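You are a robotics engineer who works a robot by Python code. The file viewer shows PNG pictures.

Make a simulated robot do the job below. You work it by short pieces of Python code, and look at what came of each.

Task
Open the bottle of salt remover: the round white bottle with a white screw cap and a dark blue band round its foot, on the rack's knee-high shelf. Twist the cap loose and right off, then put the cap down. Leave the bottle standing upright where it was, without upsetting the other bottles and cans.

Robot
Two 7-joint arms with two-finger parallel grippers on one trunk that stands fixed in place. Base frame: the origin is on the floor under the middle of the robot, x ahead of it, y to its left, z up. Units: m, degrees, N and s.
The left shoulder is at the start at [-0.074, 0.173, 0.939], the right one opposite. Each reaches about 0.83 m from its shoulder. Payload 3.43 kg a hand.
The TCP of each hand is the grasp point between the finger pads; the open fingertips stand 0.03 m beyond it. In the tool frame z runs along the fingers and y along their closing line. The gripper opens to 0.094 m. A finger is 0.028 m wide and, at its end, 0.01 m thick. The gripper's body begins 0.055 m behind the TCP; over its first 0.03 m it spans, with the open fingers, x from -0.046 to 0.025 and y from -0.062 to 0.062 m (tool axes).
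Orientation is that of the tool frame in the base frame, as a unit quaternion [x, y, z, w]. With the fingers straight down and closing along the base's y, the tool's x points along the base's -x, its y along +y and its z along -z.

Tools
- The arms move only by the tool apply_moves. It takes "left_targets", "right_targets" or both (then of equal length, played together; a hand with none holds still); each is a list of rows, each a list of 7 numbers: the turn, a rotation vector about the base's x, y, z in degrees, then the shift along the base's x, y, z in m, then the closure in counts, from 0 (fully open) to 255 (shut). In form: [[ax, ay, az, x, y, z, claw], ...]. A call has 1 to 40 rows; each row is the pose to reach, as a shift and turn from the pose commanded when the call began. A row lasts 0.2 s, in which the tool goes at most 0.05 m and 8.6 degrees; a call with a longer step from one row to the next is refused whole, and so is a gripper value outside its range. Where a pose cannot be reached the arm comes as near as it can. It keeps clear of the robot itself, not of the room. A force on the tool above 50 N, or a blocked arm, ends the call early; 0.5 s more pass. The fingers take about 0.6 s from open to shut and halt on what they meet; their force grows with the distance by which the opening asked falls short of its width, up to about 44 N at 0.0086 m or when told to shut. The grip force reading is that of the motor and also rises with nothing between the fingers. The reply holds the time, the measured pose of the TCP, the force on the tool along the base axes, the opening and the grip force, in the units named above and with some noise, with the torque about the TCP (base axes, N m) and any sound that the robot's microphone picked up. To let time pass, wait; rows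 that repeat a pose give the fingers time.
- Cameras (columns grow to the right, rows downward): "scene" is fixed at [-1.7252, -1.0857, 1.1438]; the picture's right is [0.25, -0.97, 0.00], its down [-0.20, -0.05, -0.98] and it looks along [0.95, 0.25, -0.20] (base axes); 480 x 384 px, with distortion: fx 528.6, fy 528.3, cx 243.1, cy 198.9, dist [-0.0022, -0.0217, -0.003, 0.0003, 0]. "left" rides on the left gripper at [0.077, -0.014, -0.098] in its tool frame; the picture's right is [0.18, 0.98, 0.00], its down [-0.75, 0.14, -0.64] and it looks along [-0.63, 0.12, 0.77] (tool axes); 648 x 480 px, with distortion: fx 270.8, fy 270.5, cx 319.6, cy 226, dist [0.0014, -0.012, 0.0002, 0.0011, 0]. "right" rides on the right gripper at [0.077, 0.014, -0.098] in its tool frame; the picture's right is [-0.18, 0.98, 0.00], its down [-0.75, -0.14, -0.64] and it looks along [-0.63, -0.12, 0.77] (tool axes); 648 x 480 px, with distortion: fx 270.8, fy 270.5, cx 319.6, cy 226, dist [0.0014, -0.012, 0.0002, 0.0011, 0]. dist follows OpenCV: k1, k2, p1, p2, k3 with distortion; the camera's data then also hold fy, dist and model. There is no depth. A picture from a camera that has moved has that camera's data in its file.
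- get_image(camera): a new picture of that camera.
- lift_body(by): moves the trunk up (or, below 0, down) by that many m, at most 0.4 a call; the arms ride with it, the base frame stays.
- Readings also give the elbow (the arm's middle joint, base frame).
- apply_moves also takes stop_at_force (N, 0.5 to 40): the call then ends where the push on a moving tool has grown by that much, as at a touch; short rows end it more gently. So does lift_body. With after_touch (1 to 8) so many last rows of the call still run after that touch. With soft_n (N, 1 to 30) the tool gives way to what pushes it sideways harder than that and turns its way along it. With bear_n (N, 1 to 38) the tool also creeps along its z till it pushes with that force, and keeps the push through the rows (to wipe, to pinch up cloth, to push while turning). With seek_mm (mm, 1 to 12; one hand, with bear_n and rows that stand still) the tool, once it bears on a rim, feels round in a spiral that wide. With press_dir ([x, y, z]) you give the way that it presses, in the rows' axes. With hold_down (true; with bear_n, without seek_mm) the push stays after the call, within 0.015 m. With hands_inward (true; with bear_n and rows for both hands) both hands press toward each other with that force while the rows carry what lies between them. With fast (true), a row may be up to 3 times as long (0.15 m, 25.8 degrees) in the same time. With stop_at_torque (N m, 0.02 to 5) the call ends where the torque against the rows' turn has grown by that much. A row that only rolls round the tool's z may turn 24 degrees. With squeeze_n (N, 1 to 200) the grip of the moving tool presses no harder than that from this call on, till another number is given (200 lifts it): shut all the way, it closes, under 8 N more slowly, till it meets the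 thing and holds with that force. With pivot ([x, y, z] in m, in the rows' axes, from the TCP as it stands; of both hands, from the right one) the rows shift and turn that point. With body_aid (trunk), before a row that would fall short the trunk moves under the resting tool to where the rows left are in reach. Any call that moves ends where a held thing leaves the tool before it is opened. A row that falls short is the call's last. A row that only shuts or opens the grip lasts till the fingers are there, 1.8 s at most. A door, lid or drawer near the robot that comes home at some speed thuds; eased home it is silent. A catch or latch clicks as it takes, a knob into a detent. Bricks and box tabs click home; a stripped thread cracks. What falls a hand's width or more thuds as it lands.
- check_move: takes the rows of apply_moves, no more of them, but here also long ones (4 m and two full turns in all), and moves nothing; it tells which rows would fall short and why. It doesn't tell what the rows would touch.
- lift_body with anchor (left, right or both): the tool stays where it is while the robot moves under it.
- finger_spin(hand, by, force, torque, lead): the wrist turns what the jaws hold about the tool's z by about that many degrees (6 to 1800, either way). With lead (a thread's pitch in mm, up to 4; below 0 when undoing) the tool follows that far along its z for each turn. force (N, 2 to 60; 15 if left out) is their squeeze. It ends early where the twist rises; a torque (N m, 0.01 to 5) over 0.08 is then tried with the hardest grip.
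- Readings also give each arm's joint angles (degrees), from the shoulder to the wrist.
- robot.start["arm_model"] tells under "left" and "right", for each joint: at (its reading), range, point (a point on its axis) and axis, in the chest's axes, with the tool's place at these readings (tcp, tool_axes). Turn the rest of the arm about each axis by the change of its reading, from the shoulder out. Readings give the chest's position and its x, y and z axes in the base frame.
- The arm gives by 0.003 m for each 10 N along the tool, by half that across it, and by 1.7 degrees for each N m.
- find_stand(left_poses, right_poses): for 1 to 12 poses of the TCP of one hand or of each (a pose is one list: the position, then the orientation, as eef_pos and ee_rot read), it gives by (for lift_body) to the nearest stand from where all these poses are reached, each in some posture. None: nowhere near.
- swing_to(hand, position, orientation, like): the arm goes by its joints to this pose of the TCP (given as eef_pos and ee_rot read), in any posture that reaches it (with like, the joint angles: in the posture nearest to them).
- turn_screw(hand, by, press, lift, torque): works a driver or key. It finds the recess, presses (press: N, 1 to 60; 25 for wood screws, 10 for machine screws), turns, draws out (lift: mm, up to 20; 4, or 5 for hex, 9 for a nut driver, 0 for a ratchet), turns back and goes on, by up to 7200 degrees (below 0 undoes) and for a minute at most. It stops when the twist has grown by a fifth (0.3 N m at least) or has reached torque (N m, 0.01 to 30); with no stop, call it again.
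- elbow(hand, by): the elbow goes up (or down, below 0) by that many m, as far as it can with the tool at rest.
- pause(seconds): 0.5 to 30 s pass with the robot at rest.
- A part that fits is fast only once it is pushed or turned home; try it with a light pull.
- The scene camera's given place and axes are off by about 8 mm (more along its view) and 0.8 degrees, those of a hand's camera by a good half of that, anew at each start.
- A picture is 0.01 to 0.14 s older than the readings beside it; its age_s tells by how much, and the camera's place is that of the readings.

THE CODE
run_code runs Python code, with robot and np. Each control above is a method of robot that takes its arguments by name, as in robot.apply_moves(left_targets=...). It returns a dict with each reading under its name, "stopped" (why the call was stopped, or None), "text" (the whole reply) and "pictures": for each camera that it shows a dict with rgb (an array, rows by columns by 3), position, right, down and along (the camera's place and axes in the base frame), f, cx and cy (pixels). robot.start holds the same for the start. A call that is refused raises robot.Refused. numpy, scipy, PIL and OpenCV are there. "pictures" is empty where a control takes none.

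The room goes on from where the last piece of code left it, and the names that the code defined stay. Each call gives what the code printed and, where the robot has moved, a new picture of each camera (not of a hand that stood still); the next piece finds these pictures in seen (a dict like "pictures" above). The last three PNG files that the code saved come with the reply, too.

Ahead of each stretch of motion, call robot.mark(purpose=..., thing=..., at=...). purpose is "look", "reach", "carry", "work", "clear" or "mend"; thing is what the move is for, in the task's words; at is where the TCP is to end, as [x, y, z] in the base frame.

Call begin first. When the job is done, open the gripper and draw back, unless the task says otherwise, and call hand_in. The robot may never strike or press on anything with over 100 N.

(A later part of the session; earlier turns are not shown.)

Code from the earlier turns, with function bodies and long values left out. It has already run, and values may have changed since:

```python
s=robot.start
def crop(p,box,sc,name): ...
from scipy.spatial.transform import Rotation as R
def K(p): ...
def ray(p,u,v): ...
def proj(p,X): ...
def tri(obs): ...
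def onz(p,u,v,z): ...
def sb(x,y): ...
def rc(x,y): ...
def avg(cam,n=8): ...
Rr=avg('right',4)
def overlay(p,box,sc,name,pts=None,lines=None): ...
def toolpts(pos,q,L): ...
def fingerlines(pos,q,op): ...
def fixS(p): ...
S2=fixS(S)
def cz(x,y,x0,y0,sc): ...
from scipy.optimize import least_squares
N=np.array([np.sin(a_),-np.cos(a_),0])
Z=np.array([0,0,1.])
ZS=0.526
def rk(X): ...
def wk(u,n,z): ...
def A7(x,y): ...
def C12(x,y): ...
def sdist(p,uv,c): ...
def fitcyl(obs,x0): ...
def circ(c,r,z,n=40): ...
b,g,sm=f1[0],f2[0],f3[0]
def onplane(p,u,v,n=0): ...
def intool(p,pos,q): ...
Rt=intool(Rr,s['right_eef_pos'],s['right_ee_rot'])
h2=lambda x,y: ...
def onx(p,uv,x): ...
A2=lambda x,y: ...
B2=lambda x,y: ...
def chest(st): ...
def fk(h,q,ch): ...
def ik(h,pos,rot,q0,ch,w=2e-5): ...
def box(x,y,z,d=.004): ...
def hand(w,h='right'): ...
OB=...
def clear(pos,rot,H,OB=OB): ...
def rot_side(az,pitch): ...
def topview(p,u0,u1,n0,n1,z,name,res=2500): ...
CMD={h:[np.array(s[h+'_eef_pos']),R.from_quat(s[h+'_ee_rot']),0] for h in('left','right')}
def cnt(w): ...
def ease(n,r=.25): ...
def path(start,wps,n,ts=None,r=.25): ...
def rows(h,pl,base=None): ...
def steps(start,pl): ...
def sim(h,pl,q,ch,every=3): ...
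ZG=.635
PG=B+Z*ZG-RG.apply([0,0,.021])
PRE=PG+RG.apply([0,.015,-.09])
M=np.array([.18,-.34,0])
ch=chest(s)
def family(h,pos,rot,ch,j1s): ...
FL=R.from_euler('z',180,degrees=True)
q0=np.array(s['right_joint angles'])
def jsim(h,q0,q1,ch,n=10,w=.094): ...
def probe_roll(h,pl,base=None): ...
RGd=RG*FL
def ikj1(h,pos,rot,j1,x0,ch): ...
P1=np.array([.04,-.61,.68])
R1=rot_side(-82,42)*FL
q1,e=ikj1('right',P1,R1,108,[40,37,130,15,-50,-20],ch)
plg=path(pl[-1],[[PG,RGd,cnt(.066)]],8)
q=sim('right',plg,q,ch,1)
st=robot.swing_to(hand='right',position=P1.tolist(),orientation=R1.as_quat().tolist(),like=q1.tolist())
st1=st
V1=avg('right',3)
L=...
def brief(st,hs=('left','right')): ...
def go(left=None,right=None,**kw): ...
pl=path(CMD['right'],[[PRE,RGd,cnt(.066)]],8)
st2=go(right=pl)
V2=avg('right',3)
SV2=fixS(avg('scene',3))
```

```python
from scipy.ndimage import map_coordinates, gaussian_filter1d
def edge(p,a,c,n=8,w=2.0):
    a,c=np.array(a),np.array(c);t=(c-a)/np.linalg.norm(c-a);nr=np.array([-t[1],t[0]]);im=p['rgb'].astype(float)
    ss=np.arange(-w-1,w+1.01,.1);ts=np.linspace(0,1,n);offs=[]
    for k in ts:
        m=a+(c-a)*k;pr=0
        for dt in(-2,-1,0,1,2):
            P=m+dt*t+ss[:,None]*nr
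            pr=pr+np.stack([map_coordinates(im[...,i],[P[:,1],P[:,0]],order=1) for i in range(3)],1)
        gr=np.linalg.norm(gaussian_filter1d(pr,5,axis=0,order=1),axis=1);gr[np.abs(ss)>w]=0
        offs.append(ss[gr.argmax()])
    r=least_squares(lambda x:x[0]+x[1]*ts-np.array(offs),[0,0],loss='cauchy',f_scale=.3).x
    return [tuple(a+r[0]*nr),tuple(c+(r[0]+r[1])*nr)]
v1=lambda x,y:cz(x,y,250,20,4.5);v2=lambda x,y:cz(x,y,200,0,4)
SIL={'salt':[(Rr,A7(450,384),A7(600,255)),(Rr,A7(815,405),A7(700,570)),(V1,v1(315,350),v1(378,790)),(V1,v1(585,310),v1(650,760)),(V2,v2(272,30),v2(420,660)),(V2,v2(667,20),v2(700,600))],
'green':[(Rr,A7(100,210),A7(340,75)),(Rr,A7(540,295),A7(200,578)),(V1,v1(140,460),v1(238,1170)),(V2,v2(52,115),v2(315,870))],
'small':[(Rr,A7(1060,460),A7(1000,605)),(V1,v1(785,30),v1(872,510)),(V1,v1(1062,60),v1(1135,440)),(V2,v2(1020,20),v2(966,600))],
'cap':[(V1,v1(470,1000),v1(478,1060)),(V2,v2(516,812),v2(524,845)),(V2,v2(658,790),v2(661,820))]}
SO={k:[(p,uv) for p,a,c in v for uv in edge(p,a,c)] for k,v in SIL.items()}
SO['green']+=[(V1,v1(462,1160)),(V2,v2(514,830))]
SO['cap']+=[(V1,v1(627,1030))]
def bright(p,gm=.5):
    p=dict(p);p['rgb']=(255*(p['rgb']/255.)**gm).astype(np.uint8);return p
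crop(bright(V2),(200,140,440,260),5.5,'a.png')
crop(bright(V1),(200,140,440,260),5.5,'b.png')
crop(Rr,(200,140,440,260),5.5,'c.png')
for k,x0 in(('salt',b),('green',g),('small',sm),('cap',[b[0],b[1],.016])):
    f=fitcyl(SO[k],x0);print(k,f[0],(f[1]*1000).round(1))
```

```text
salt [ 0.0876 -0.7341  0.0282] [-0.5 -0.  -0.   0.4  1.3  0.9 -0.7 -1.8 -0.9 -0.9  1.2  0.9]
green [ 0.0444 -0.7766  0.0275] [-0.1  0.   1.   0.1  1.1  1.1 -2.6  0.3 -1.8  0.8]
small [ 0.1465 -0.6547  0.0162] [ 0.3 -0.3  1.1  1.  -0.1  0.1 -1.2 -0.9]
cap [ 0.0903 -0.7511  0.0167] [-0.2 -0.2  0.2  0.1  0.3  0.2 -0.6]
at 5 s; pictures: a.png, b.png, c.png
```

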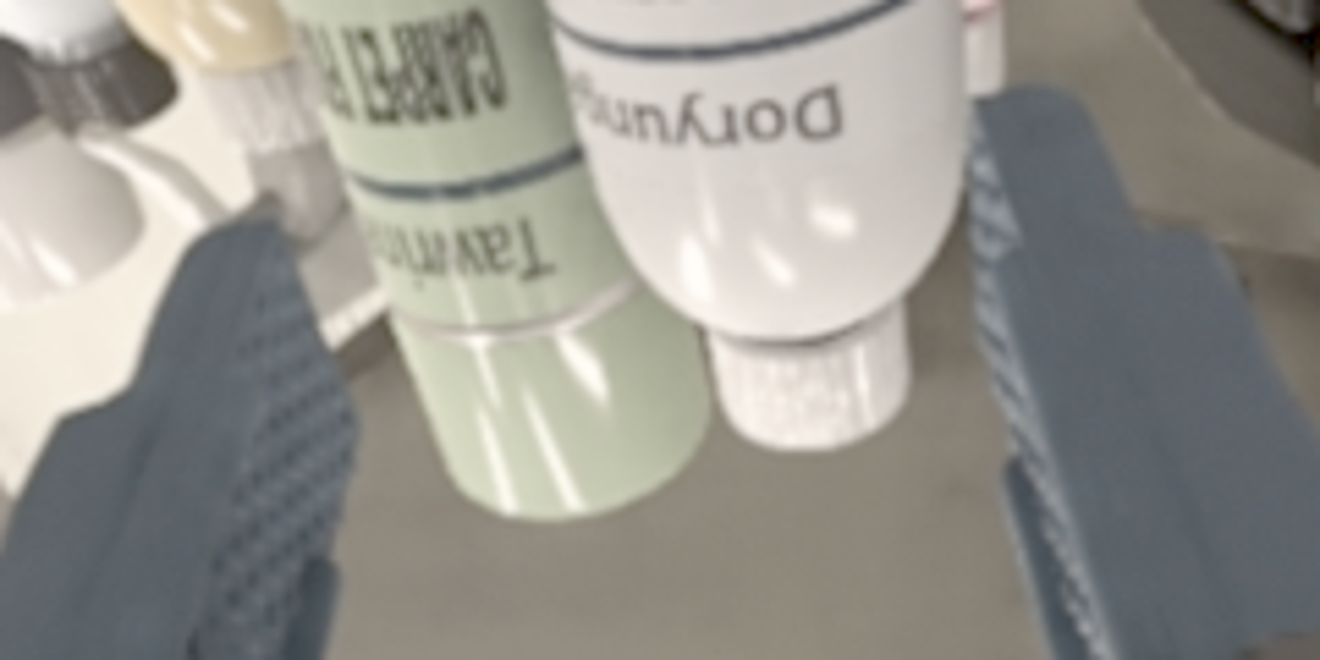

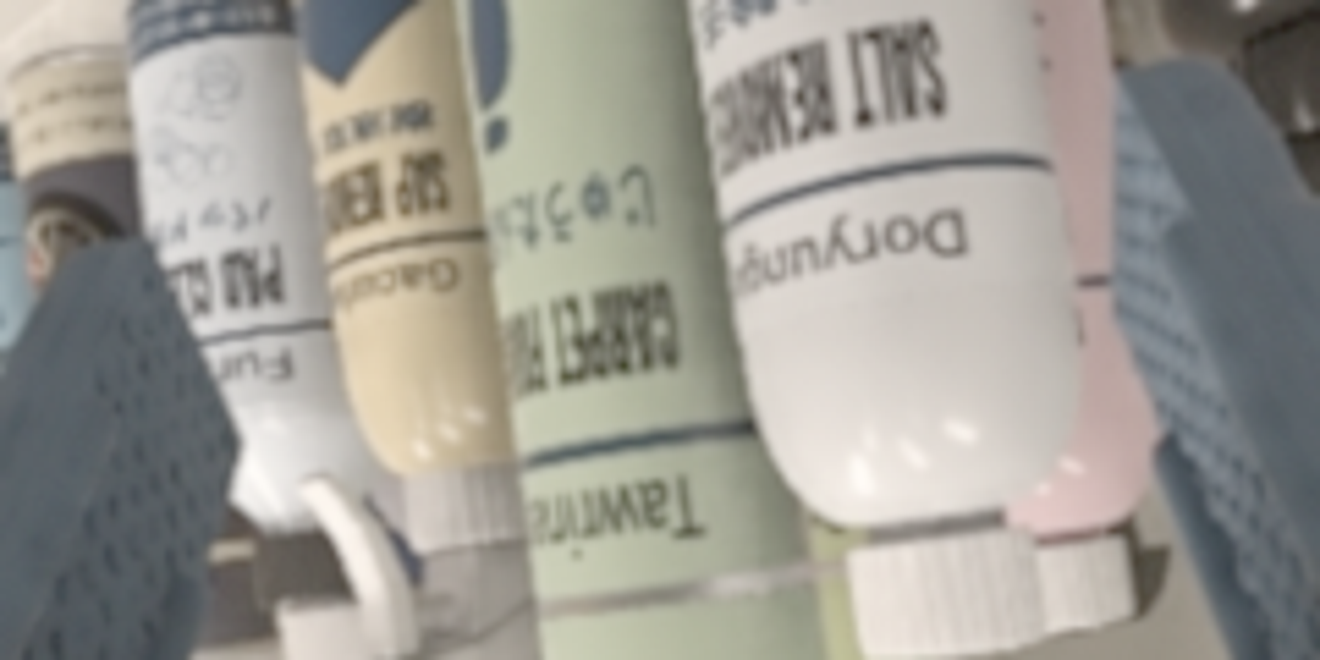

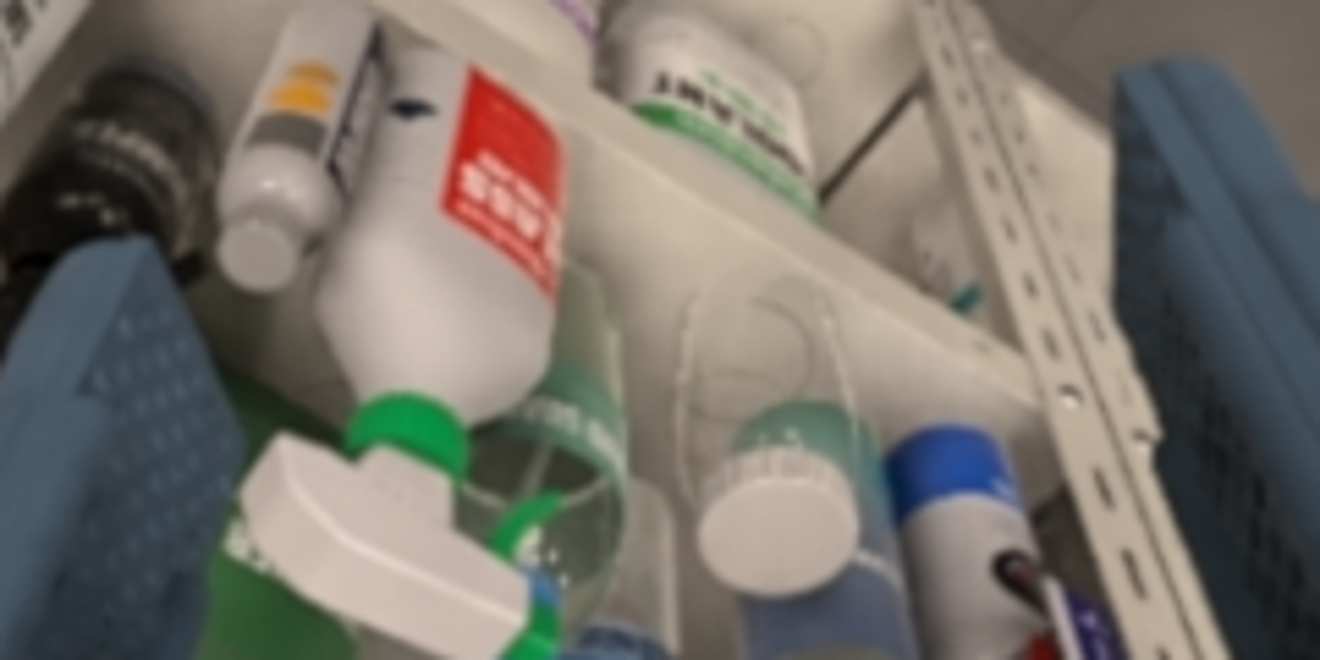

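```python
c5=lambda x,y:cz(x,y,200,140,5.5)
Rr['st']=s;V1['st']=st1;V2['st']=st2
CAMR0=np.array([Rt['right'],Rt['down'],Rt['along']]).T;CAMP0=Rt['position']
for p in(V1,V2):
    t=intool(p,p['st']['right_eef_pos'],p['st']['right_ee_rot']);print(t['position'],t['along'],Rt['along'])
def corr(p,x):
    # correction in the camera's own axes
    C=np.array([p['right'],p['down'],p['along']]).T;q=dict(p)
    q['position']=p['position']+C@x[:3];C2=C@R.from_rotvec(x[3:6]).as_matrix()
    q['right'],q['down'],q['along']=C2.T;return q
PTS=[[(Rr,c5(443,208)),(V1,h2(1093,168)),(V2,h2(1162,356)),(S2,B2(468,592))],
[(Rr,c5(323,128)),(V1,v1(975,326)),(V2,v2(1133,529))],[(Rr,c5(318,157)),(V1,v1(999,472)),(V2,v2(1110,694))],
[(Rr,c5(296,98)),(V1,v1(893,290)),(V2,v2(1062,420))],[(Rr,c5(308,73)),(V1,v1(878,178)),(V2,v2(1090,250))],
[(V1,v1(505,283)),(V2,v2(548,8))],[(V1,v1(509,320)),(V2,v2(555,83))],[(V1,v1(516,367)),(V2,v2(565,166))],[(V1,v1(524,421)),(V2,v2(574,254))],
[(V1,v1(565,712)),(V2,v2(610,622))],[(V1,v1(181,652)),(V2,v2(162,408))],
[(S2,sb(755,372)),(Rr,rc(297,676))],[(S2,sb(226,418)),(Rr,rc(1024,708))],[(S2,cz(135,123,190,230,7)),(Rr,cz(660,716,300,110,7))]]
AXP={'salt':[(S2,sb(508,402)),(Rr,A7(400,677))],'green':[(S2,sb(585,367)),(Rr,rc(247,482))],'small':[(S2,sb(374,460)),(Rr,A7(1028,745))]}
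TIPS=[((1,-1,.0938),c5(152,237)),((-1,-1,.0938),c5(245,437)),((1,1,.0938),c5(1117,72)),((-1,1,.0938),c5(1114,312)),
      ((1,-1,.067),c5(277,217)),((-1,-1,.067),c5(359,420)),((1,1,.067),c5(972,100)),((-1,1,.067),c5(978,335))]
SYM=[((283,612),(965,530)),((208,745),(1050,668)),((300,659),(928,591)),((426,645),(770,608))]
SO2={k:list(v) for k,v in SO.items()}
SO2['salt']+=[(S2,C12(360,500)),(S2,C12(363,820))];SO2['green']+=[(S2,C12(486,300)),(S2,C12(682,260))];SO2['small']+=[(S2,C12(172,600)),(S2,C12(280,600))];SO2['cap']+=[(S2,C12(401,305))]
X0=[tri([(p,*uv) for p,uv in o])[0] for o in PTS]
def unpack(x): return x[:6],x[6:12],{'salt':x[12:16],'green':x[16:20],'small':x[20:24]},x[24],x[25:28],x[28:36].reshape(4,2),x[36:].reshape(-1,3)
def resid(x):
    xr,xs,cy,rcap,tp,sy,XP=unpack(x);cache={}
    def cam(p):
        if id(p) not in cache: cache[id(p)]=corr(p,xs if p['f']>400 else xr)
        return cache[id(p)]
    r=[*(xr[:3]/.004),*(xr[3:]/.008),*(xs[:3]/.008),*(xs[3:]/.01),*(tp/.001)]
    for k,o in SO2.items():
        c=cy['salt'] if k=='cap' else cy[k];rad=rcap if k=='cap' else c[2]
        for p,uv in o:
            q=cam(p);oo,d=ray(q,*uv);dist=np.linalg.norm(c[:2]-oo[:2])/np.linalg.norm(d[:2])
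            r.append((sdist(q,uv,c)-rad)/dist*p['f']/.5)
    for k,o in AXP.items():
        for p,uv in o: r+=list((proj(cam(p),cy[k][[0,1,3]])[0]-uv)/1.)
    for X,o in zip(XP,PTS):
        for p,uv in o: r+=list((proj(cam(p),X)[0]-uv)/.7)
    for (sx,sg,w),uv in TIPS: r+=list((proj(cam(Rt),[sx*(.014+tp[0]),sg*(w/2+tp[1]),.03+tp[2]])[0]-uv)/1.)
    for (y,z),(a,c) in zip(sy,SYM): r+=list(((proj(cam(Rt),[[.025,-y,z],[.025,y,z]])-[h2(*a),h2(*c)])/1.).ravel())
    r+=list((proj(cam(S2),[0.0426,-0.5259,0.881])[0]-cz(910,740,110,90,9))/.7)
    return np.array(r)
x0=np.r_[np.zeros(12),b,.716,g,.745,sm,.667,.016,0,0,0,[.046,-.055,.046,-.07,.04,-.06,.02,-.06],np.ravel(X0)]
sol=least_squares(resid,x0,loss='soft_l1',x_scale=.001)
xr,xs,CY,rcap,tp,sy,XP=unpack(sol.x)
sd=np.sqrt(np.diag(np.linalg.inv(sol.jac.T@sol.jac)))
print('xr',xr,'xs',xs,CY,rcap,tp,sy,sep='\n');print('sd',sd[:28]);print(resid(sol.x).round(1))
overlay(corr(SV2,xs),(170,210,300,280),10,'a.png',lines=fingerlines(st2['right_eef_pos'],st2['right_ee_rot'],.067))
```

```text
[ 0.0771  0.0144 -0.0973] [-0.631  -0.1207  0.7662] [-0.6308 -0.1196  0.7667]
[ 0.0768  0.0152 -0.0996] [-0.631  -0.1182  0.7667] [-0.6308 -0.1196  0.7667]
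xr
[-0.0001 -0.002  -0.0043 -0.0015  0.0145 -0.0013]
xs
[ 0.0035  0.0002 -0.0034 -0.003  -0.003   0.021 ]
{'salt': array([ 0.0923, -0.7373,  0.0291,  0.7095]), 'green': array([ 0.0481, -0.7844,  0.0287,  0.74  ]), 'small': array([ 0.1503, -0.6517,  0.0168,  0.6628])}
0.015943881246226945
[-0.0004  0.0013  0.0046]
[[ 0.0468 -0.0525]
 [ 0.0469 -0.0708]
 [ 0.0394 -0.0606]
 [ 0.0216 -0.0606]]
sd [0.0003 0.0012 0.0011 0.0033 0.0018 0.0016 0.0076 0.0074 0.0083 0.0039 0.004  0.008  0.0005 0.0015 0.0003 0.0027 0.0005 0.0016 0.0004 0.0027 0.0011
 0.0013 0.0002 0.0031 0.0003 0.0003 0.0004 0.0016]
[-0.  -0.5 -1.1 -0.2  1.8 -0.2  0.4  0.  -0.4 -0.3 -0.3  2.1 -0.4  1.3  4.6  0.  -0.   0.6  0.4  1.3  0.5 -0.5 -2.5  1.4 -1.2 -1.2  0.5  0.   0.2
  0.  -0.3  1.8 -0.1  0.3  0.3 -2.6  0.5 -1.6  1.6  0.1 -0.4 -0.1  0.1  1.   0.4 -0.4  0.3 -0.  -1.   0.1  0.1  0.1  0.  -1.  -1.3  1.9  1.9 -0.4
  0.2  0.3  0.3  0.3  0.5  0.2  0.1  0.8  2.5  0.1 -0.2 -0.4 -0.3 -1.9  0.5  1.9 -1.3 -1.2  0.   0.3 -0.4  0.4  0.4  0.4 -0.1 -0.4 -0.1 -0.8  1.7
  2.1 -1.2 -2.4  0.2  0.6  0.9  1.1 -0.2 -1.1 -0.1  0.5  1.1  0.7 -0.3 -0.7 -0.1 -0.   0.   0.  -0.   0.2 -0.  -0.1  0.   0.3 -0.  -0.2 -0.   0.2
 -0.  -0.1 -0.  -0.   0.   0.   0.   0.2  0.  -0.1  0.  -0.5  0.8 -0.2  0.2 -1.4  0.3 -0.3  0.2 -0.3  0.  -0.2  0.1 -0.  -0.2  0.1  0.7 -0.4  1.
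 -0.7  0.2  0.1 -0.3  0.   0.8  0.1  0.2  0.9 -0.6 -0.9 -0.6 -0.5  0.4 -0.7 -0.8 -0.3  0.5  1.  -0.3  0.8  0.4  2.  -0.1  1.3  0.2 -0.  -1. ]
at 5 s; pictures: a.png
```

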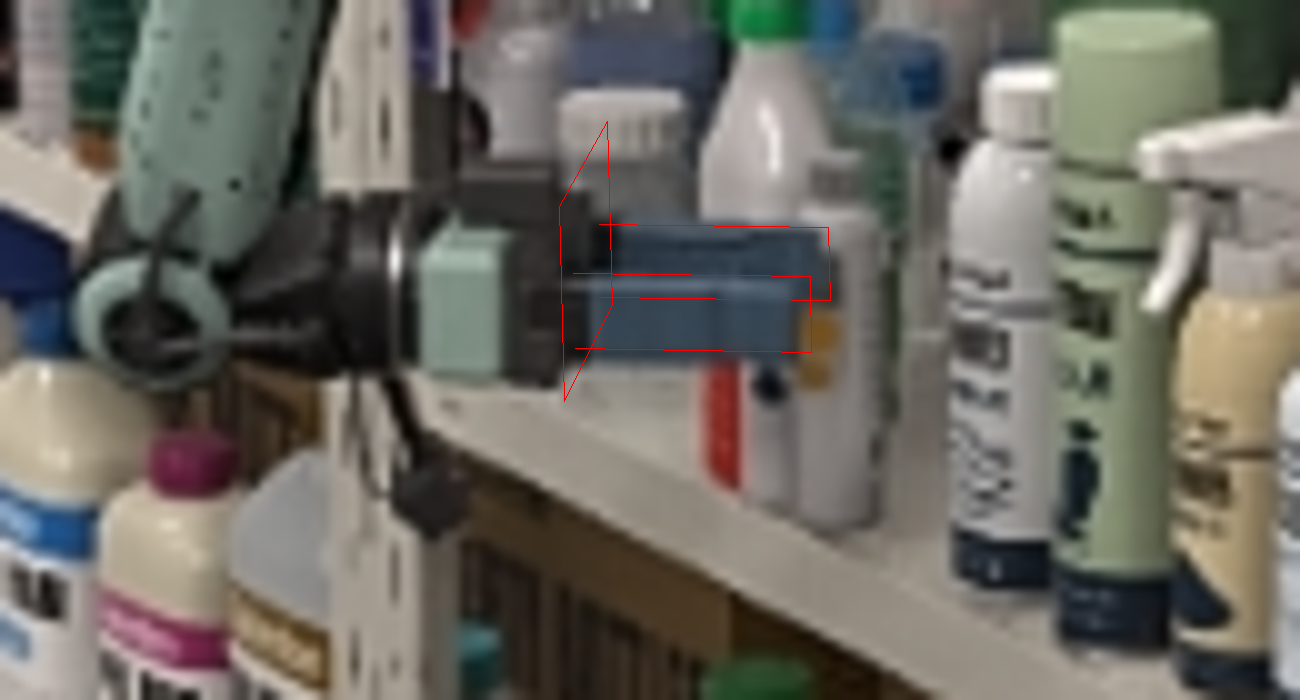

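```python
Rt0=Rt;Rt=intool(V2,st2['right_eef_pos'],st2['right_ee_rot'])
_res=resid
def resid2(x):
    r=_res(x);q=corr(S2,x[6:12])
    T=toolpts(st2['right_eef_pos'],st2['right_ee_rot'],[[-.014,.0335,.03],[-.014,-.0335,.03]])
    return np.r_[r,((proj(q,T)-[cz(821,230,170,210,10),cz(802,280,170,210,10)])/.5).ravel()]
sol=least_squares(resid2,sol.x,loss='soft_l1',f_scale=1.5,x_scale=.001)
xr,xs,CY,rcap,tp,sy,XP=unpack(sol.x)
print('xr',xr,'xs',xs,CY,rcap,tp,sy,sep='\n');print(resid2(sol.x).round(1))
for k,c in CY.items(): print(k,rk([c[0],c[1],c[3]]))
def hand(w,h='right'):
    o=[]
    for sg in(1,-1):
        o+=[box((-.014,.014),(sg*w/2,sg*(w/2+.01)),(.002,.03),.002),box((-.016,.016),(sg*w/2,sg*(w/2+.015)),(-.075,.002))]
    cy=.014 if h=='right' else -.014
    o+=[box((-.046,.025),(-.048,.048),(-.085,-.053),.005),box((-.03,.03),(-.045,.045),(-.115,-.085),.008),box((.04,.1),(cy-.02,cy+.02),(-.135,-.085),.008),box((-.035,.035),(-.04,.04),(-.25,-.115),.012)]
    return np.vstack(o)
for k in('green','small'):
    c=CY[k];u,n,_=rk([c[0],c[1],0]);OB[k]=(u,n,c[2],OB[k][3])
OB['smallcap']=(*OB['small'][:2],.011,.67)
B=np.array([*CY['salt'][:2],0]);OBS=dict(OB,salt=(*rk(B)[:2],CY['salt'][2],.7))
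for w in(.067,.064):
  H=hand(w)
  for th in(37,39,41,43):
    for e in(.009,):
      for lat in(0,-.001):
        rot=rot_side(-44.6-th,0)*FL;pos=B+Z*ZG-rot.apply([0,-lat,.03-e])
        c=clear(pos,rot,H,OBS);print(w,th,e,lat,{k:c[k] for k in('green','small','salt','black','spray')})
```

```text
xr
[-0.0008 -0.0029 -0.0041 -0.0018  0.0137 -0.0008]
xs
[ 0.0055 -0.0006 -0.0027 -0.0033 -0.0036  0.0183]
{'salt': array([ 0.0917, -0.7387,  0.0292,  0.7087]), 'green': array([ 0.0473, -0.7856,  0.0287,  0.7391]), 'small': array([ 0.1502, -0.653 ,  0.017 ,  0.6618])}
0.01605025191545397
[-0.0005  0.001   0.0003]
[[ 0.0463 -0.0563]
 [ 0.0463 -0.0744]
 [ 0.039  -0.0643]
 [ 0.0213 -0.0642]]
[-0.2 -0.7 -1.  -0.2  1.7 -0.1  0.7 -0.1 -0.3 -0.3 -0.4  1.8 -0.5  1.   0.3 -0.  -0.1  0.6  0.4  1.4  0.6 -0.3 -2.3  1.3 -1.  -1.1  0.4 -0.1 -0.1
 -0.  -0.4  1.9 -0.1  0.4  0.5 -2.8  0.6 -1.7  1.5  0.  -0.4 -0.1  0.1  0.8  0.2 -0.4  0.3  0.1 -0.7 -0.1  0.2  0.  -0.  -1.  -1.2  1.6  1.6 -0.5
  0.2  0.4  0.7  0.2  0.6  0.1  0.6  0.7  2.5  0.1  0.1 -0.4 -0.  -1.5  0.2  1.  -0.7 -0.7  0.  -0.1  0.   0.9  0.1  0.   0.2 -0.1 -0.1 -0.3  1.5
  1.7 -1.  -2.   0.1  1.2  0.6  0.8 -0.  -0.8 -0.2  1.1  0.7  0.3 -0.  -0.5 -0.1  0.1 -0.  -0.   0.   0.3 -0.  -0.2  0.   0.4 -0.  -0.3 -0.   0.3
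 -0.  -0.2 -0.  -0.   0.   0.   0.   0.4  0.1 -0.3  0.  -0.8  1.3 -0.2  0.4 -1.4  0.4 -0.4  0.3 -0.4  0.  -0.2  0.1 -0.2 -0.3 -0.   0.6 -0.3  0.8
 -0.7  0.   0.2 -0.5  0.1  0.6 -0.   0.   0.8 -0.7 -1.  -0.5 -0.6  0.3 -0.9 -0.6 -0.5  0.4  0.8 -0.3  0.7  0.3  1.8 -0.   1.4  0.1 -0.4 -1.1  0.8
 -0.5  0.9 -0.7]
salt [-0.4616  0.0316  0.7087]
green [-0.5261  0.0329  0.7391]
small [-0.3595  0.013   0.6618]
0.067 37 0.009 0 {'green': 3.0, 'small': 4.9, 'salt': 4.3, 'black': 7.0, 'spray': 35.6}
0.067 37 0.009 -0.001 {'green': 2.8, 'small': 5.9, 'salt': 3.3, 'black': 8.0, 'spray': 36.6}
0.067 39 0.009 0 {'green': 4.4, 'small': 2.2, 'salt': 4.3, 'black': 7.2, 'spray': 32.4}
0.067 39 0.009 -0.001 {'green': 4.3, 'small': 3.2, 'salt': 3.3, 'black': 8.2, 'spray': 33.4}
0.067 41 0.009 0 {'green': 5.9, 'small': -0.6, 'salt': 4.3, 'black': 7.3, 'spray': 29.1}
0.067 41 0.009 -0.001 {'green': 5.8, 'small': 0.4, 'salt': 3.3, 'black': 8.3, 'spray': 30.1}
0.067 43 0.009 0 {'green': 7.4, 'small': -3.5, 'salt': 4.3, 'black': 7.3, 'spray': 25.8}
0.067 43 0.009 -0.001 {'green': 7.3, 'small': -2.5, 'salt': 3.3, 'black': 8.1, 'spray': 26.8}
0.064 37 0.009 0 {'green': 3.4, 'small': 5.5, 'salt': 2.8, 'black': 8.5, 'spray': 36.1}
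0.064 37 0.009 -0.001 {'green': 3.1, 'small': 6.5, 'salt': 1.8, 'black': 9.5, 'spray': 37.1}
0.064 39 0.009 0 {'green': 4.7, 'small': 2.7, 'salt': 2.8, 'black': 8.7, 'spray': 32.9}
0.064 39 0.009 -0.001 {'green': 4.5, 'small': 3.7, 'salt': 1.8, 'black': 9.7, 'spray': 33.9}
0.064 41 0.009 0 {'green': 6.1, 'small': -0.0, 'salt': 2.8, 'black': 8.8, 'spray': 29.6}
0.064 41 0.009 -0.001 {'green': 6.0, 'small': 1.0, 'salt': 1.8, 'black': 9.8, 'spray': 30.6}
0.064 43 0.009 0 {'green': 7.5, 'small': -2.9, 'salt': 2.8, 'black': 8.5, 'spray': 26.0}
0.064 43 0.009 -0.001 {'green': 7.4, 'small': -1.9, 'salt': 1.8, 'black': 9.4, 'spray': 27.0}
at 5 s; pictures: none, as the robot has not moved
```

```python
PG=B+Z*ZG-RGd.apply([0,.0005,.0205])
pl=path(CMD['right'],[[PG+RGd.apply([0,-.002,-.04]),RGd,CMD['right'][2]],[PG+RGd.apply([0,0,-.015]),RGd,CMD['right'][2]],[PG,RGd,CMD['right'][2]]],10,[0,.42,.72,1])
H=hand(.067)
for p,r,_ in pl:
    c=clear(p,r,H,OBS);print({k:c[k] for k in('green','small','salt','black')})
st3=go(right=pl);print(PG)
V3=corr(avg('right',3),xr);SV3=corr(fixS(avg('scene',3)),xs)
def sil(p,c,r,z0,z1):
    o=p['position'][:2];d=np.array(c[:2])-o;D=np.linalg.norm(d);d/=D;t=np.array([-d[1],d[0]]);sa=r/D;ca=np.sqrt(1-sa*sa)
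    return [np.array([[*(np.array(c[:2])+r*(sg*ca*t-sa*d)),z] for z in np.linspace(z0,z1,6)]) for sg in(1,-1)]
Ls=sil(V3,CY['salt'],CY['salt'][2],.56,.66)+sil(V3,CY['green'],CY['green'][2],.56,.73)
overlay(bright(V3,.7),(0,0,648,480),2,'a.png',lines=Ls)
crop(SV3,(200,195,330,285),10,'b.png')
```

```text
{'green': 86.2, 'small': 22.8, 'salt': 47.4, 'black': 66.6}
{'green': 76.4, 'small': 17.9, 'salt': 39.0, 'black': 56.6}
{'green': 61.3, 'small': 10.0, 'salt': 27.0, 'black': 41.4}
{'green': 47.6, 'small': 6.9, 'salt': 17.4, 'black': 28.7}
{'green': 35.3, 'small': 5.3, 'salt': 10.1, 'black': 18.8}
{'green': 24.2, 'small': 4.3, 'salt': 5.6, 'black': 11.9}
{'green': 15.2, 'small': 4.1, 'salt': 4.0, 'black': 8.4}
{'green': 7.9, 'small': 3.9, 'salt': 4.0, 'black': 7.4}
{'green': 4.2, 'small': 4.0, 'salt': 3.9, 'black': 7.6}
{'green': 3.1, 'small': 4.1, 'salt': 3.8, 'black': 7.6}
t 7.2 stopped None
left [0.3598, -0.0528, 0.8871] [0.0, 1.0, 0.0, 0.0] F [-0.2, 0.7, 0.4] T [0.0, -0.02, 0.0] op 0.0939 0.0 [-37.5, 35.1, -2.4, 82.8, -22.7, 67.0, 43.6] [0.143, 0.138, 1.1738]
right [0.0874, -0.7193, 0.6357] [0.468, 0.531, -0.465, 0.532] F [0.2, -0.5, 0.6] T [0.03, 0.03, -0.02] op 0.067 0.0 [87.7, 68.1, 30.7, 93.5, -4.1, -90.3, -21.2] [-0.0466, -0.494, 0.9146]
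  | right joints allow a turn about the tool's z of: [240.0, -240.0]
[ 0.0886 -0.7184  0.635 ]
at 7 s; pictures: scene, right, a.png, b.png
```

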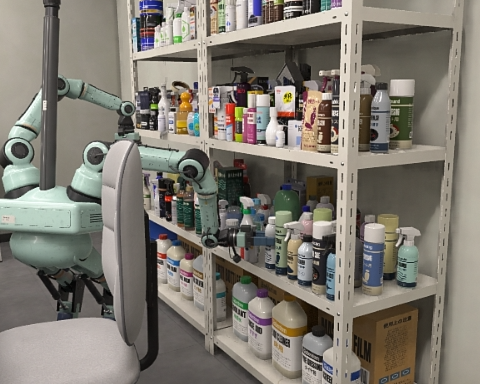

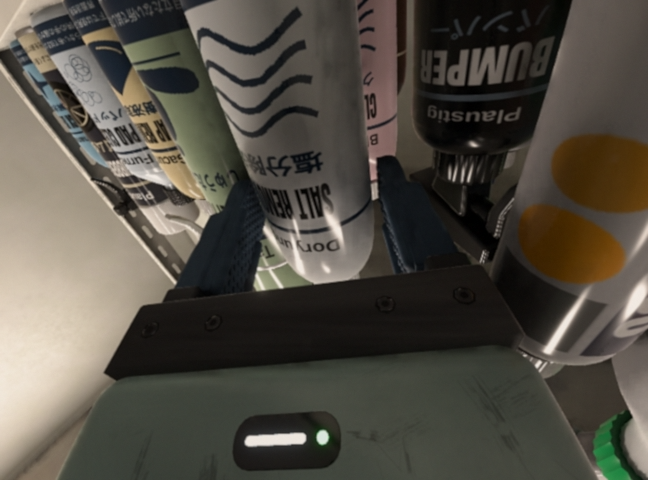

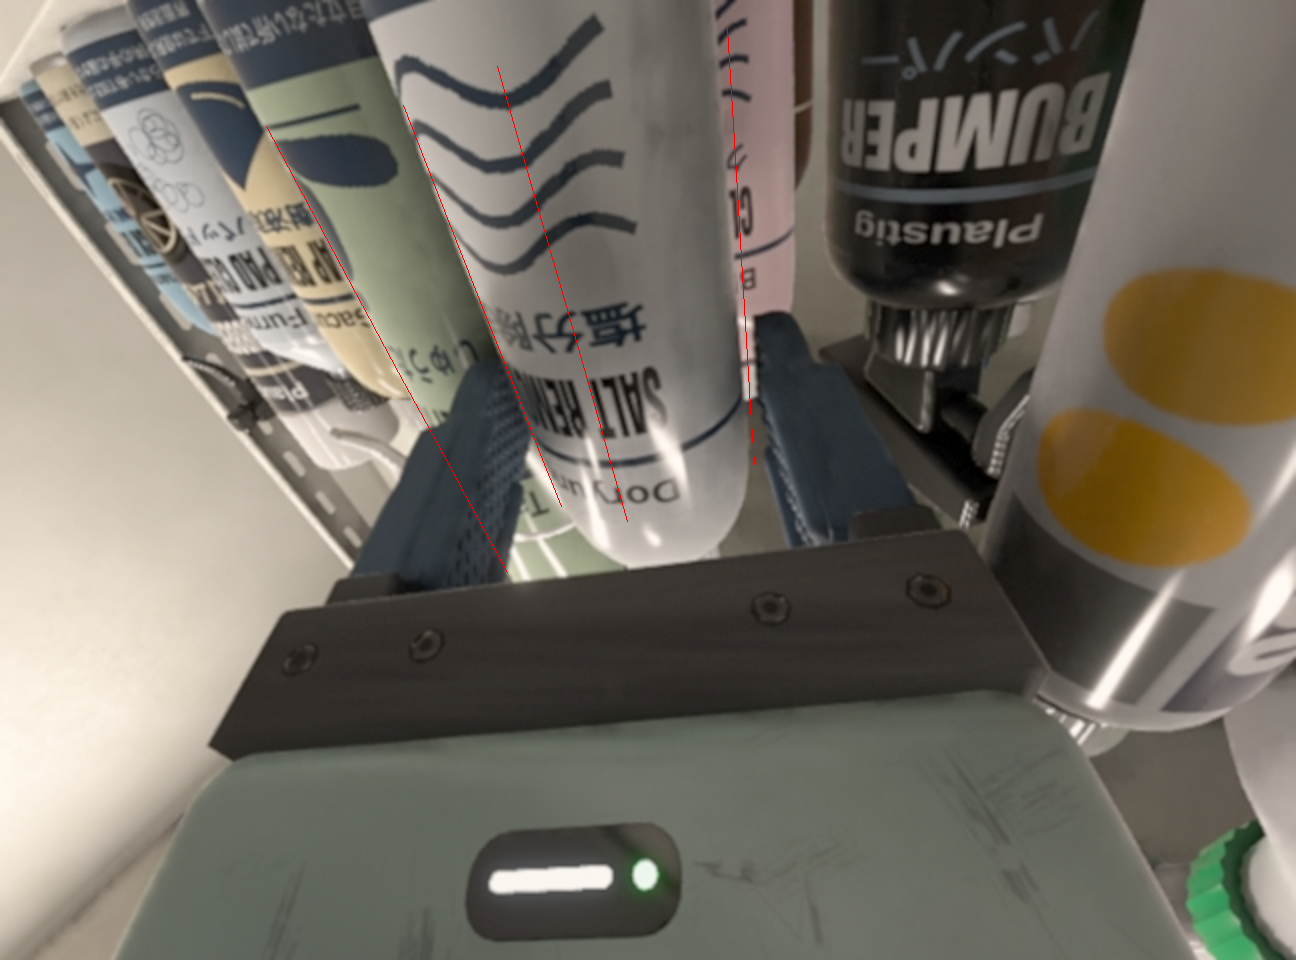

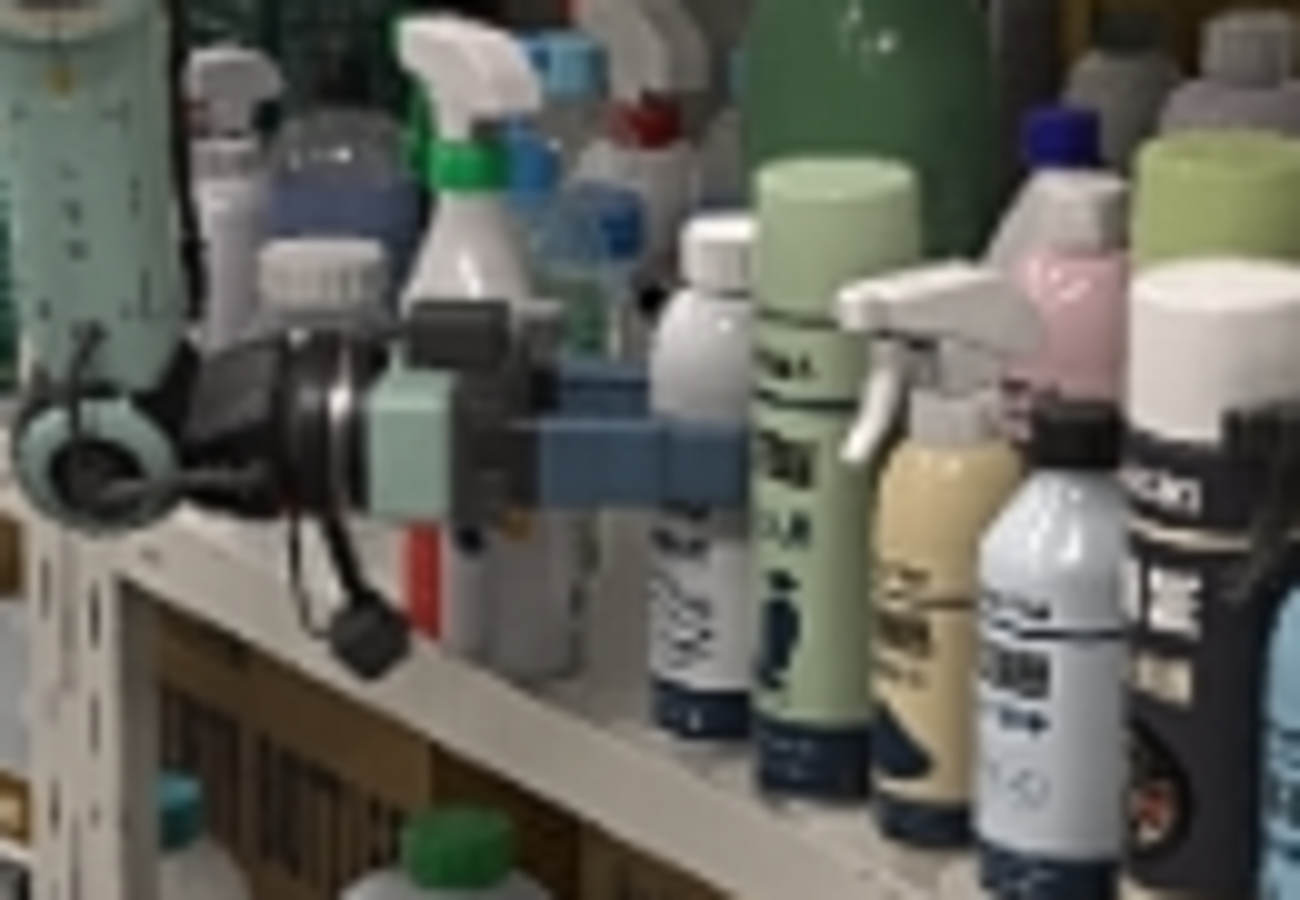

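```python
st4=go(right=[[PG,RGd,255.]],squeeze_n=40)
V4=corr(avg('right',3),xr)
T4=intool(V4,st4['right_eef_pos'],st4['right_ee_rot'])
def axis_in_tool(T,eL,eR,r):
    ns=[]
    for e in(eL,eR):
        n=np.cross(ray(T,*e[0])[1],ray(T,*e[1])[1]);ns.append(n/np.linalg.norm(n))
    if ns[0][1]<0: ns[0]=-ns[0]
    if ns[1][1]>0: ns[1]=-ns[1]
    ax=np.cross(*ns);ax/=np.linalg.norm(ax);ax*=-np.sign(ax[0])
    c=np.linalg.solve(np.array([ns[0],ns[1],[1,0,0]]),[ns[0]@T['position']+r,ns[1]@T['position']+r,0])
    return c,ax
eL=edge(V4,h2(385,60),h2(480,300),w=3);eR=edge(V4,h2(712,20),h2(739,330),w=3)
print(eL,eR,axis_in_tool(T4,eL,eR,.029))
crop(bright(V4,.7),(150,0,470,300),4,'a.png')
```

```text
t 8.2 stopped None
left [0.3599, -0.0528, 0.8871] [0.0, 1.0, 0.0, 0.0] F [-0.7, 0.6, 0.3] T [0.02, -0.01, 0.02] op 0.0939 0.1 [-37.5, 35.1, -2.4, 82.8, -22.7, 67.0, 43.6] [0.143, 0.138, 1.1738]
right [0.0876, -0.7195, 0.6359] [0.467, 0.531, -0.466, 0.531] F [0.9, 0.6, 0.3] T [0.0, 0.02, 0.0] op 0.056 44.3 [87.6, 68.1, 30.7, 93.4, -4.0, -90.2, -21.3] [-0.047, -0.4947, 0.9118]
  | right joints allow a turn about the tool's z of: [240.0, -240.0]
[(np.float64(189.72395514472157), np.float64(30.749892755214383)), (np.float64(237.60290586662768), np.float64(150.5998914277932))] [(np.float64(356.64685247467537), np.float64(9.671887042528274)), (np.float64(369.6041203352084), np.float64(164.719157261127))] (array([0.    , 0.0008, 0.0195]), array([-0.9997,  0.0135, -0.0182]))
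at 8 s; pictures: scene, right, a.png
```

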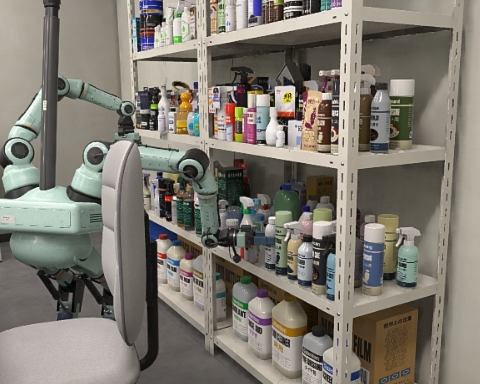

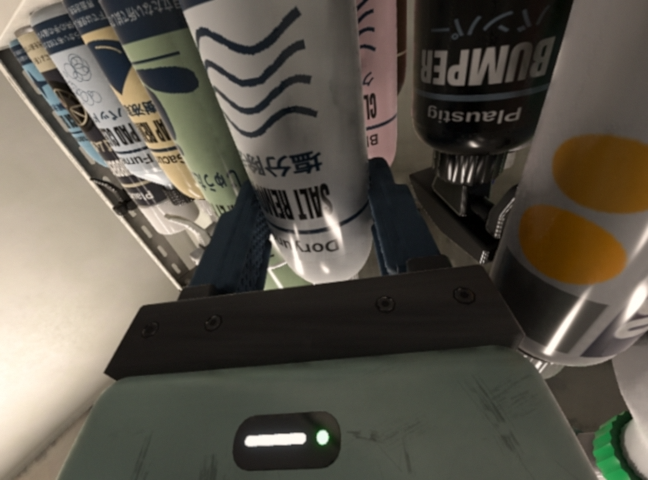

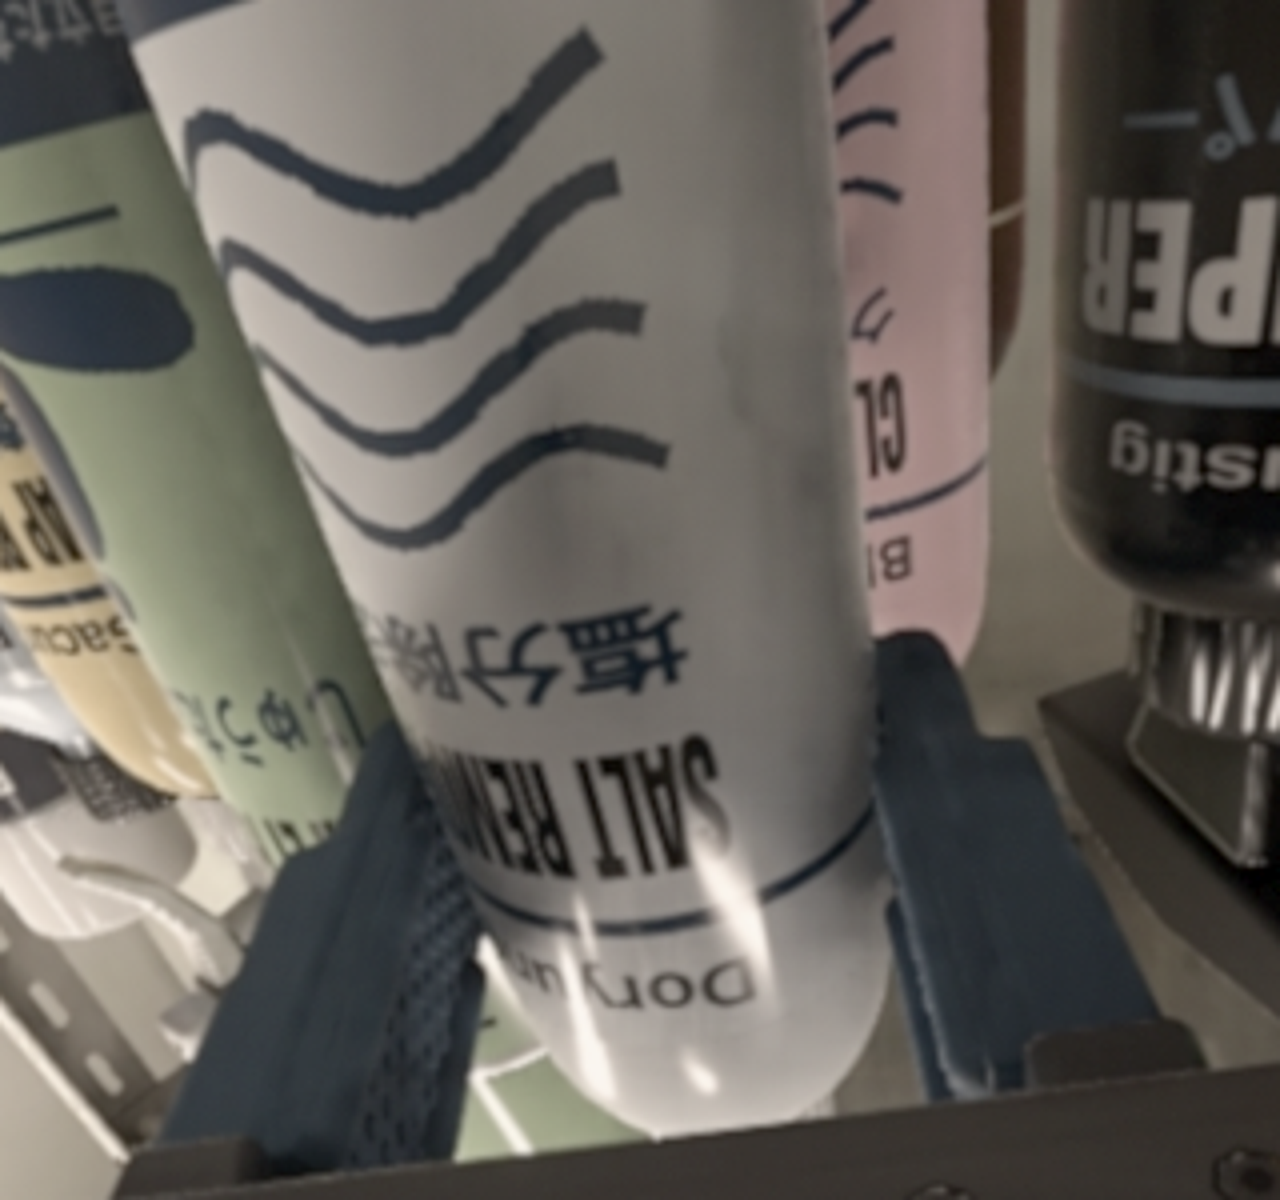

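```python
ch=chest(st4);BT=np.array([0,0,.0195]);CAPH=.7087-.6359
def segd(p,a,c):
    t=np.clip((p-a)@(c-a)/((c-a)@(c-a)),0,1);return np.linalg.norm(p-a-t*(c-a))
aG=RGd.apply([0,0,1])
for M,az in(([.2,-.30,0],15),([.22,-.28,0],15),([.22,-.28,0],5)):
    M=np.array(M);RM=rot_side(az,0)*FL;PM=M+Z*.655-RM.apply(BT)
    W=[[PG+Z*.008-aG*.002,RGd,255],[PG+Z*.014-aG*.04-N*.035,RGd,255],[np.array([.115,-.50,.655]),rot_side(-33,0)*FL,255],[PM,RM,255]]
    plr=path(CMD['right'],W,27,[0,.05,.27,.64,1],r=.2)
    print(M,az,steps(CMD['right'],plr));q=sim('right',plr,st4['right_joint angles'],ch,4);pts=fk('right',q,ch)[2]
    print('forearm to axis',[round(segd(M+Z*z,pts[3],pts[5]),3) for z in(.8,.85,.95)],robot.check_move(right_targets=rows('right',plr))['text'])
```

```text
[ 0.2 -0.3  0. ] 15 (np.float64(0.027380949894410093), np.float64(6.19770455386895))
3 [ 88.  67.  31.  96.  -4. -91. -21.] err 0.0000 elb [-0.05 -0.5   0.92] wr [ 0.06 -0.51  0.64] maxn 0.042 clr 5.0
7 [  91.   66.   30.  108.   -6. -102.  -20.] err 0.0000 elb [-0.06 -0.5   0.93] wr [ 0.03 -0.46  0.65] maxn -0.015 clr 53.1
11 [  90.   64.   18.  119.  -28. -107.  -18.] err 0.0000 elb [-0.06 -0.5   0.94] wr [-0.02 -0.41  0.65] maxn -0.051 clr 47.5
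15 [  84.   64.    7.  123.  -51. -109.  -21.] err 0.0000 elb [-0.04 -0.5   0.93] wr [-0.05 -0.39  0.65] maxn -0.083 clr 86.8
19 [  76.   64.   -1.  125.  -71. -107.  -27.] err 0.0000 elb [-0.   -0.49  0.93] wr [-0.06 -0.38  0.66] maxn -0.126 clr 127.0
23 [  67.   64.   -4.  126.  -83. -101.  -31.] err 0.0000 elb [ 0.04 -0.48  0.92] wr [-0.03 -0.36  0.66] maxn -0.173 clr 191.2
26 [ 64.  64.  -4. 126. -85. -99. -32.] err 0.0000 elb [ 0.06 -0.47  0.92] wr [-0.02 -0.36  0.66] maxn -0.185 clr 196.6
forearm to axis [np.float64(0.213), np.float64(0.214), np.float64(0.224)] every row is in reach
[ 0.22 -0.28  0.  ] 15 (np.float64(0.031294273292107204), np.float64(6.19770455386895))
3 [ 88.  67.  31.  96.  -4. -91. -21.] err 0.0000 elb [-0.05 -0.5   0.92] wr [ 0.06 -0.51  0.64] maxn 0.042 clr 5.0
7 [  91.   66.   30.  108.   -6. -102.  -20.] err 0.0000 elb [-0.06 -0.5   0.93] wr [ 0.03 -0.46  0.65] maxn -0.015 clr 53.1
11 [  90.   64.   18.  119.  -28. -106.  -17.] err 0.0000 elb [-0.06 -0.5   0.94] wr [-0.03 -0.42  0.65] maxn -0.051 clr 47.7
15 [  84.   64.    7.  123.  -51. -109.  -21.] err 0.0000 elb [-0.04 -0.5   0.94] wr [-0.05 -0.39  0.65] maxn -0.083 clr 86.7
19 [  76.   64.   -0.  126.  -70. -107.  -28.] err 0.0000 elb [ 0.   -0.49  0.93] wr [-0.05 -0.37  0.66] maxn -0.126 clr 126.7
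23 [  65.   65.   -2.  127.  -80. -100.  -34.] err 0.0000 elb [ 0.06 -0.47  0.92] wr [-0.01 -0.35  0.66] maxn -0.173 clr 192.2
26 [ 62.  65.  -1. 128. -81. -97. -34.] err 0.0000 elb [ 0.07 -0.46  0.92] wr [ 0.   -0.34  0.66] maxn -0.185 clr 200.8
forearm to axis [np.float64(0.22), np.float64(0.223), np.float64(0.238)] every row is in reach
[ 0.22 -0.28  0.  ] 5 (np.float64(0.03173613567098689), np.float64(6.19770455386895))
3 [ 88.  67.  31.  96.  -4. -91. -21.] err 0.0000 elb [-0.05 -0.5   0.92] wr [ 0.06 -0.51  0.64] maxn 0.042 clr 5.0
7 [  91.   66.   30.  108.   -6. -102.  -20.] err 0.0000 elb [-0.06 -0.5   0.93] wr [ 0.03 -0.46  0.65] maxn -0.015 clr 53.1
11 [  90.   64.   18.  119.  -28. -106.  -17.] err 0.0000 elb [-0.06 -0.5   0.94] wr [-0.03 -0.42  0.65] maxn -0.051 clr 47.6
15 [  84.   64.    7.  123.  -51. -109.  -21.] err 0.0000 elb [-0.04 -0.5   0.94] wr [-0.05 -0.39  0.65] maxn -0.083 clr 86.6
19 [  76.   66.    2.  127.  -67. -109.  -30.] err 0.0000 elb [ 0.   -0.49  0.92] wr [-0.05 -0.36  0.66] maxn -0.126 clr 127.0
23 [  66.   68.    1.  131.  -73. -104.  -40.] err 0.0000 elb [ 0.05 -0.47  0.9 ] wr [-0.02 -0.31  0.66] maxn -0.172 clr 201.3
26 [  63.   69.    2.  132.  -74. -103.  -42.] err 0.0000 elb [ 0.07 -0.46  0.9 ] wr [-0.   -0.3   0.66] maxn -0.185 clr 215.7
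forearm to axis [np.float64(0.216), np.float64(0.222), np.float64(0.244)] every row is in reach
at 8 s; pictures: scene
```

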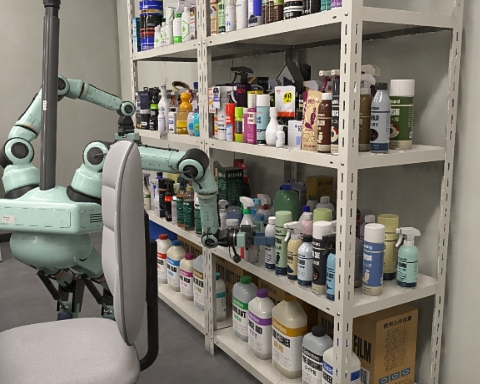

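```python
def rot_down(azx):
    a=np.radians(azx);x=np.array([np.cos(a),np.sin(a),0]);return R.from_matrix(np.c_[x,np.cross(-Z,x),-Z])
M=np.array([.2,-.30,0]);RM=rot_side(15,0)*FL;PM=M+Z*.655-RM.apply(BT)
WOUT=[[PG+Z*.008-aG*.002,RGd,255],[PG+Z*.014-aG*.04-N*.035,RGd,255],[np.array([.115,-.50,.655]),rot_side(-33,0)*FL,255],[PM,RM,255]]
plr=path(CMD['right'],WOUT,26,[0,.05,.27,.64,1],r=.2)
RL=rot_down(105)
pll=[list(CMD['left'])]*8+path(CMD['left'],[[np.array([.24,-.235,.83]),rot_down(123),cnt(.06)],[M+Z*.785,RL,cnt(.05)]],18,[0,.7,1])
print(steps(CMD['left'],pll),steps(CMD['right'],plr))
t=robot.check_move(right_targets=rows('right',plr),left_targets=rows('left',pll))['text'];print(t)
if t=='every row is in reach':
    robot.mark(purpose="carry",thing="bottle of salt remover",at=[float(v) for v in PM])
    st5=go(left=pll,right=plr);print(PM)
    V5=corr(avg('right',3),xr);L5=avg('left',3)
    c=toolpts(st5['right_eef_pos'],st5['right_ee_rot'],BT+[-CAPH,0,0]);print(c)
    overlay(L5,(180,100,460,320),4,'a.png',lines=[circ(c,.016,c[2]),circ(c,.016,c[2]-.021)]+fingerlines(st5['left_eef_pos'],st5['left_ee_rot'],st5['left_opening'])[:2])
```

```text
(np.float64(0.024843123371898316), np.float64(6.0070257611241304)) (np.float64(0.0283007192168023), np.float64(6.442523854723493))
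every row is in reach
t 14.0 stopped None
left [0.2001, -0.3001, 0.7839] [0.608, 0.794, 0.002, -0.001] F [0.4, 0.5, 0.4] T [0.01, 0.0, -0.03] op 0.0511 0.1 [-53.7, 64.8, 14.0, 70.1, -35.1, 64.4, 5.2] [0.1313, -0.0273, 1.0921]
right [0.1805, -0.305, 0.6539] [-0.092, 0.702, 0.093, 0.7] F [-0.2, 0.2, -3.9] T [-0.05, 0.06, 0.03] op 0.056 44.1 [74.6, 64.7, 6.3, 126.3, -88.9, -88.4, -32.9] [0.0102, -0.485, 0.9215]
  | left joints allow a turn about the tool's z of: [190.0, -210.0]
  | right joints allow a turn about the tool's z of: [200.0, -140.0]
[ 0.1812 -0.305   0.655 ]
[ 0.1996 -0.3     0.7266]
at 14 s; pictures: scene, right, left, a.png
```

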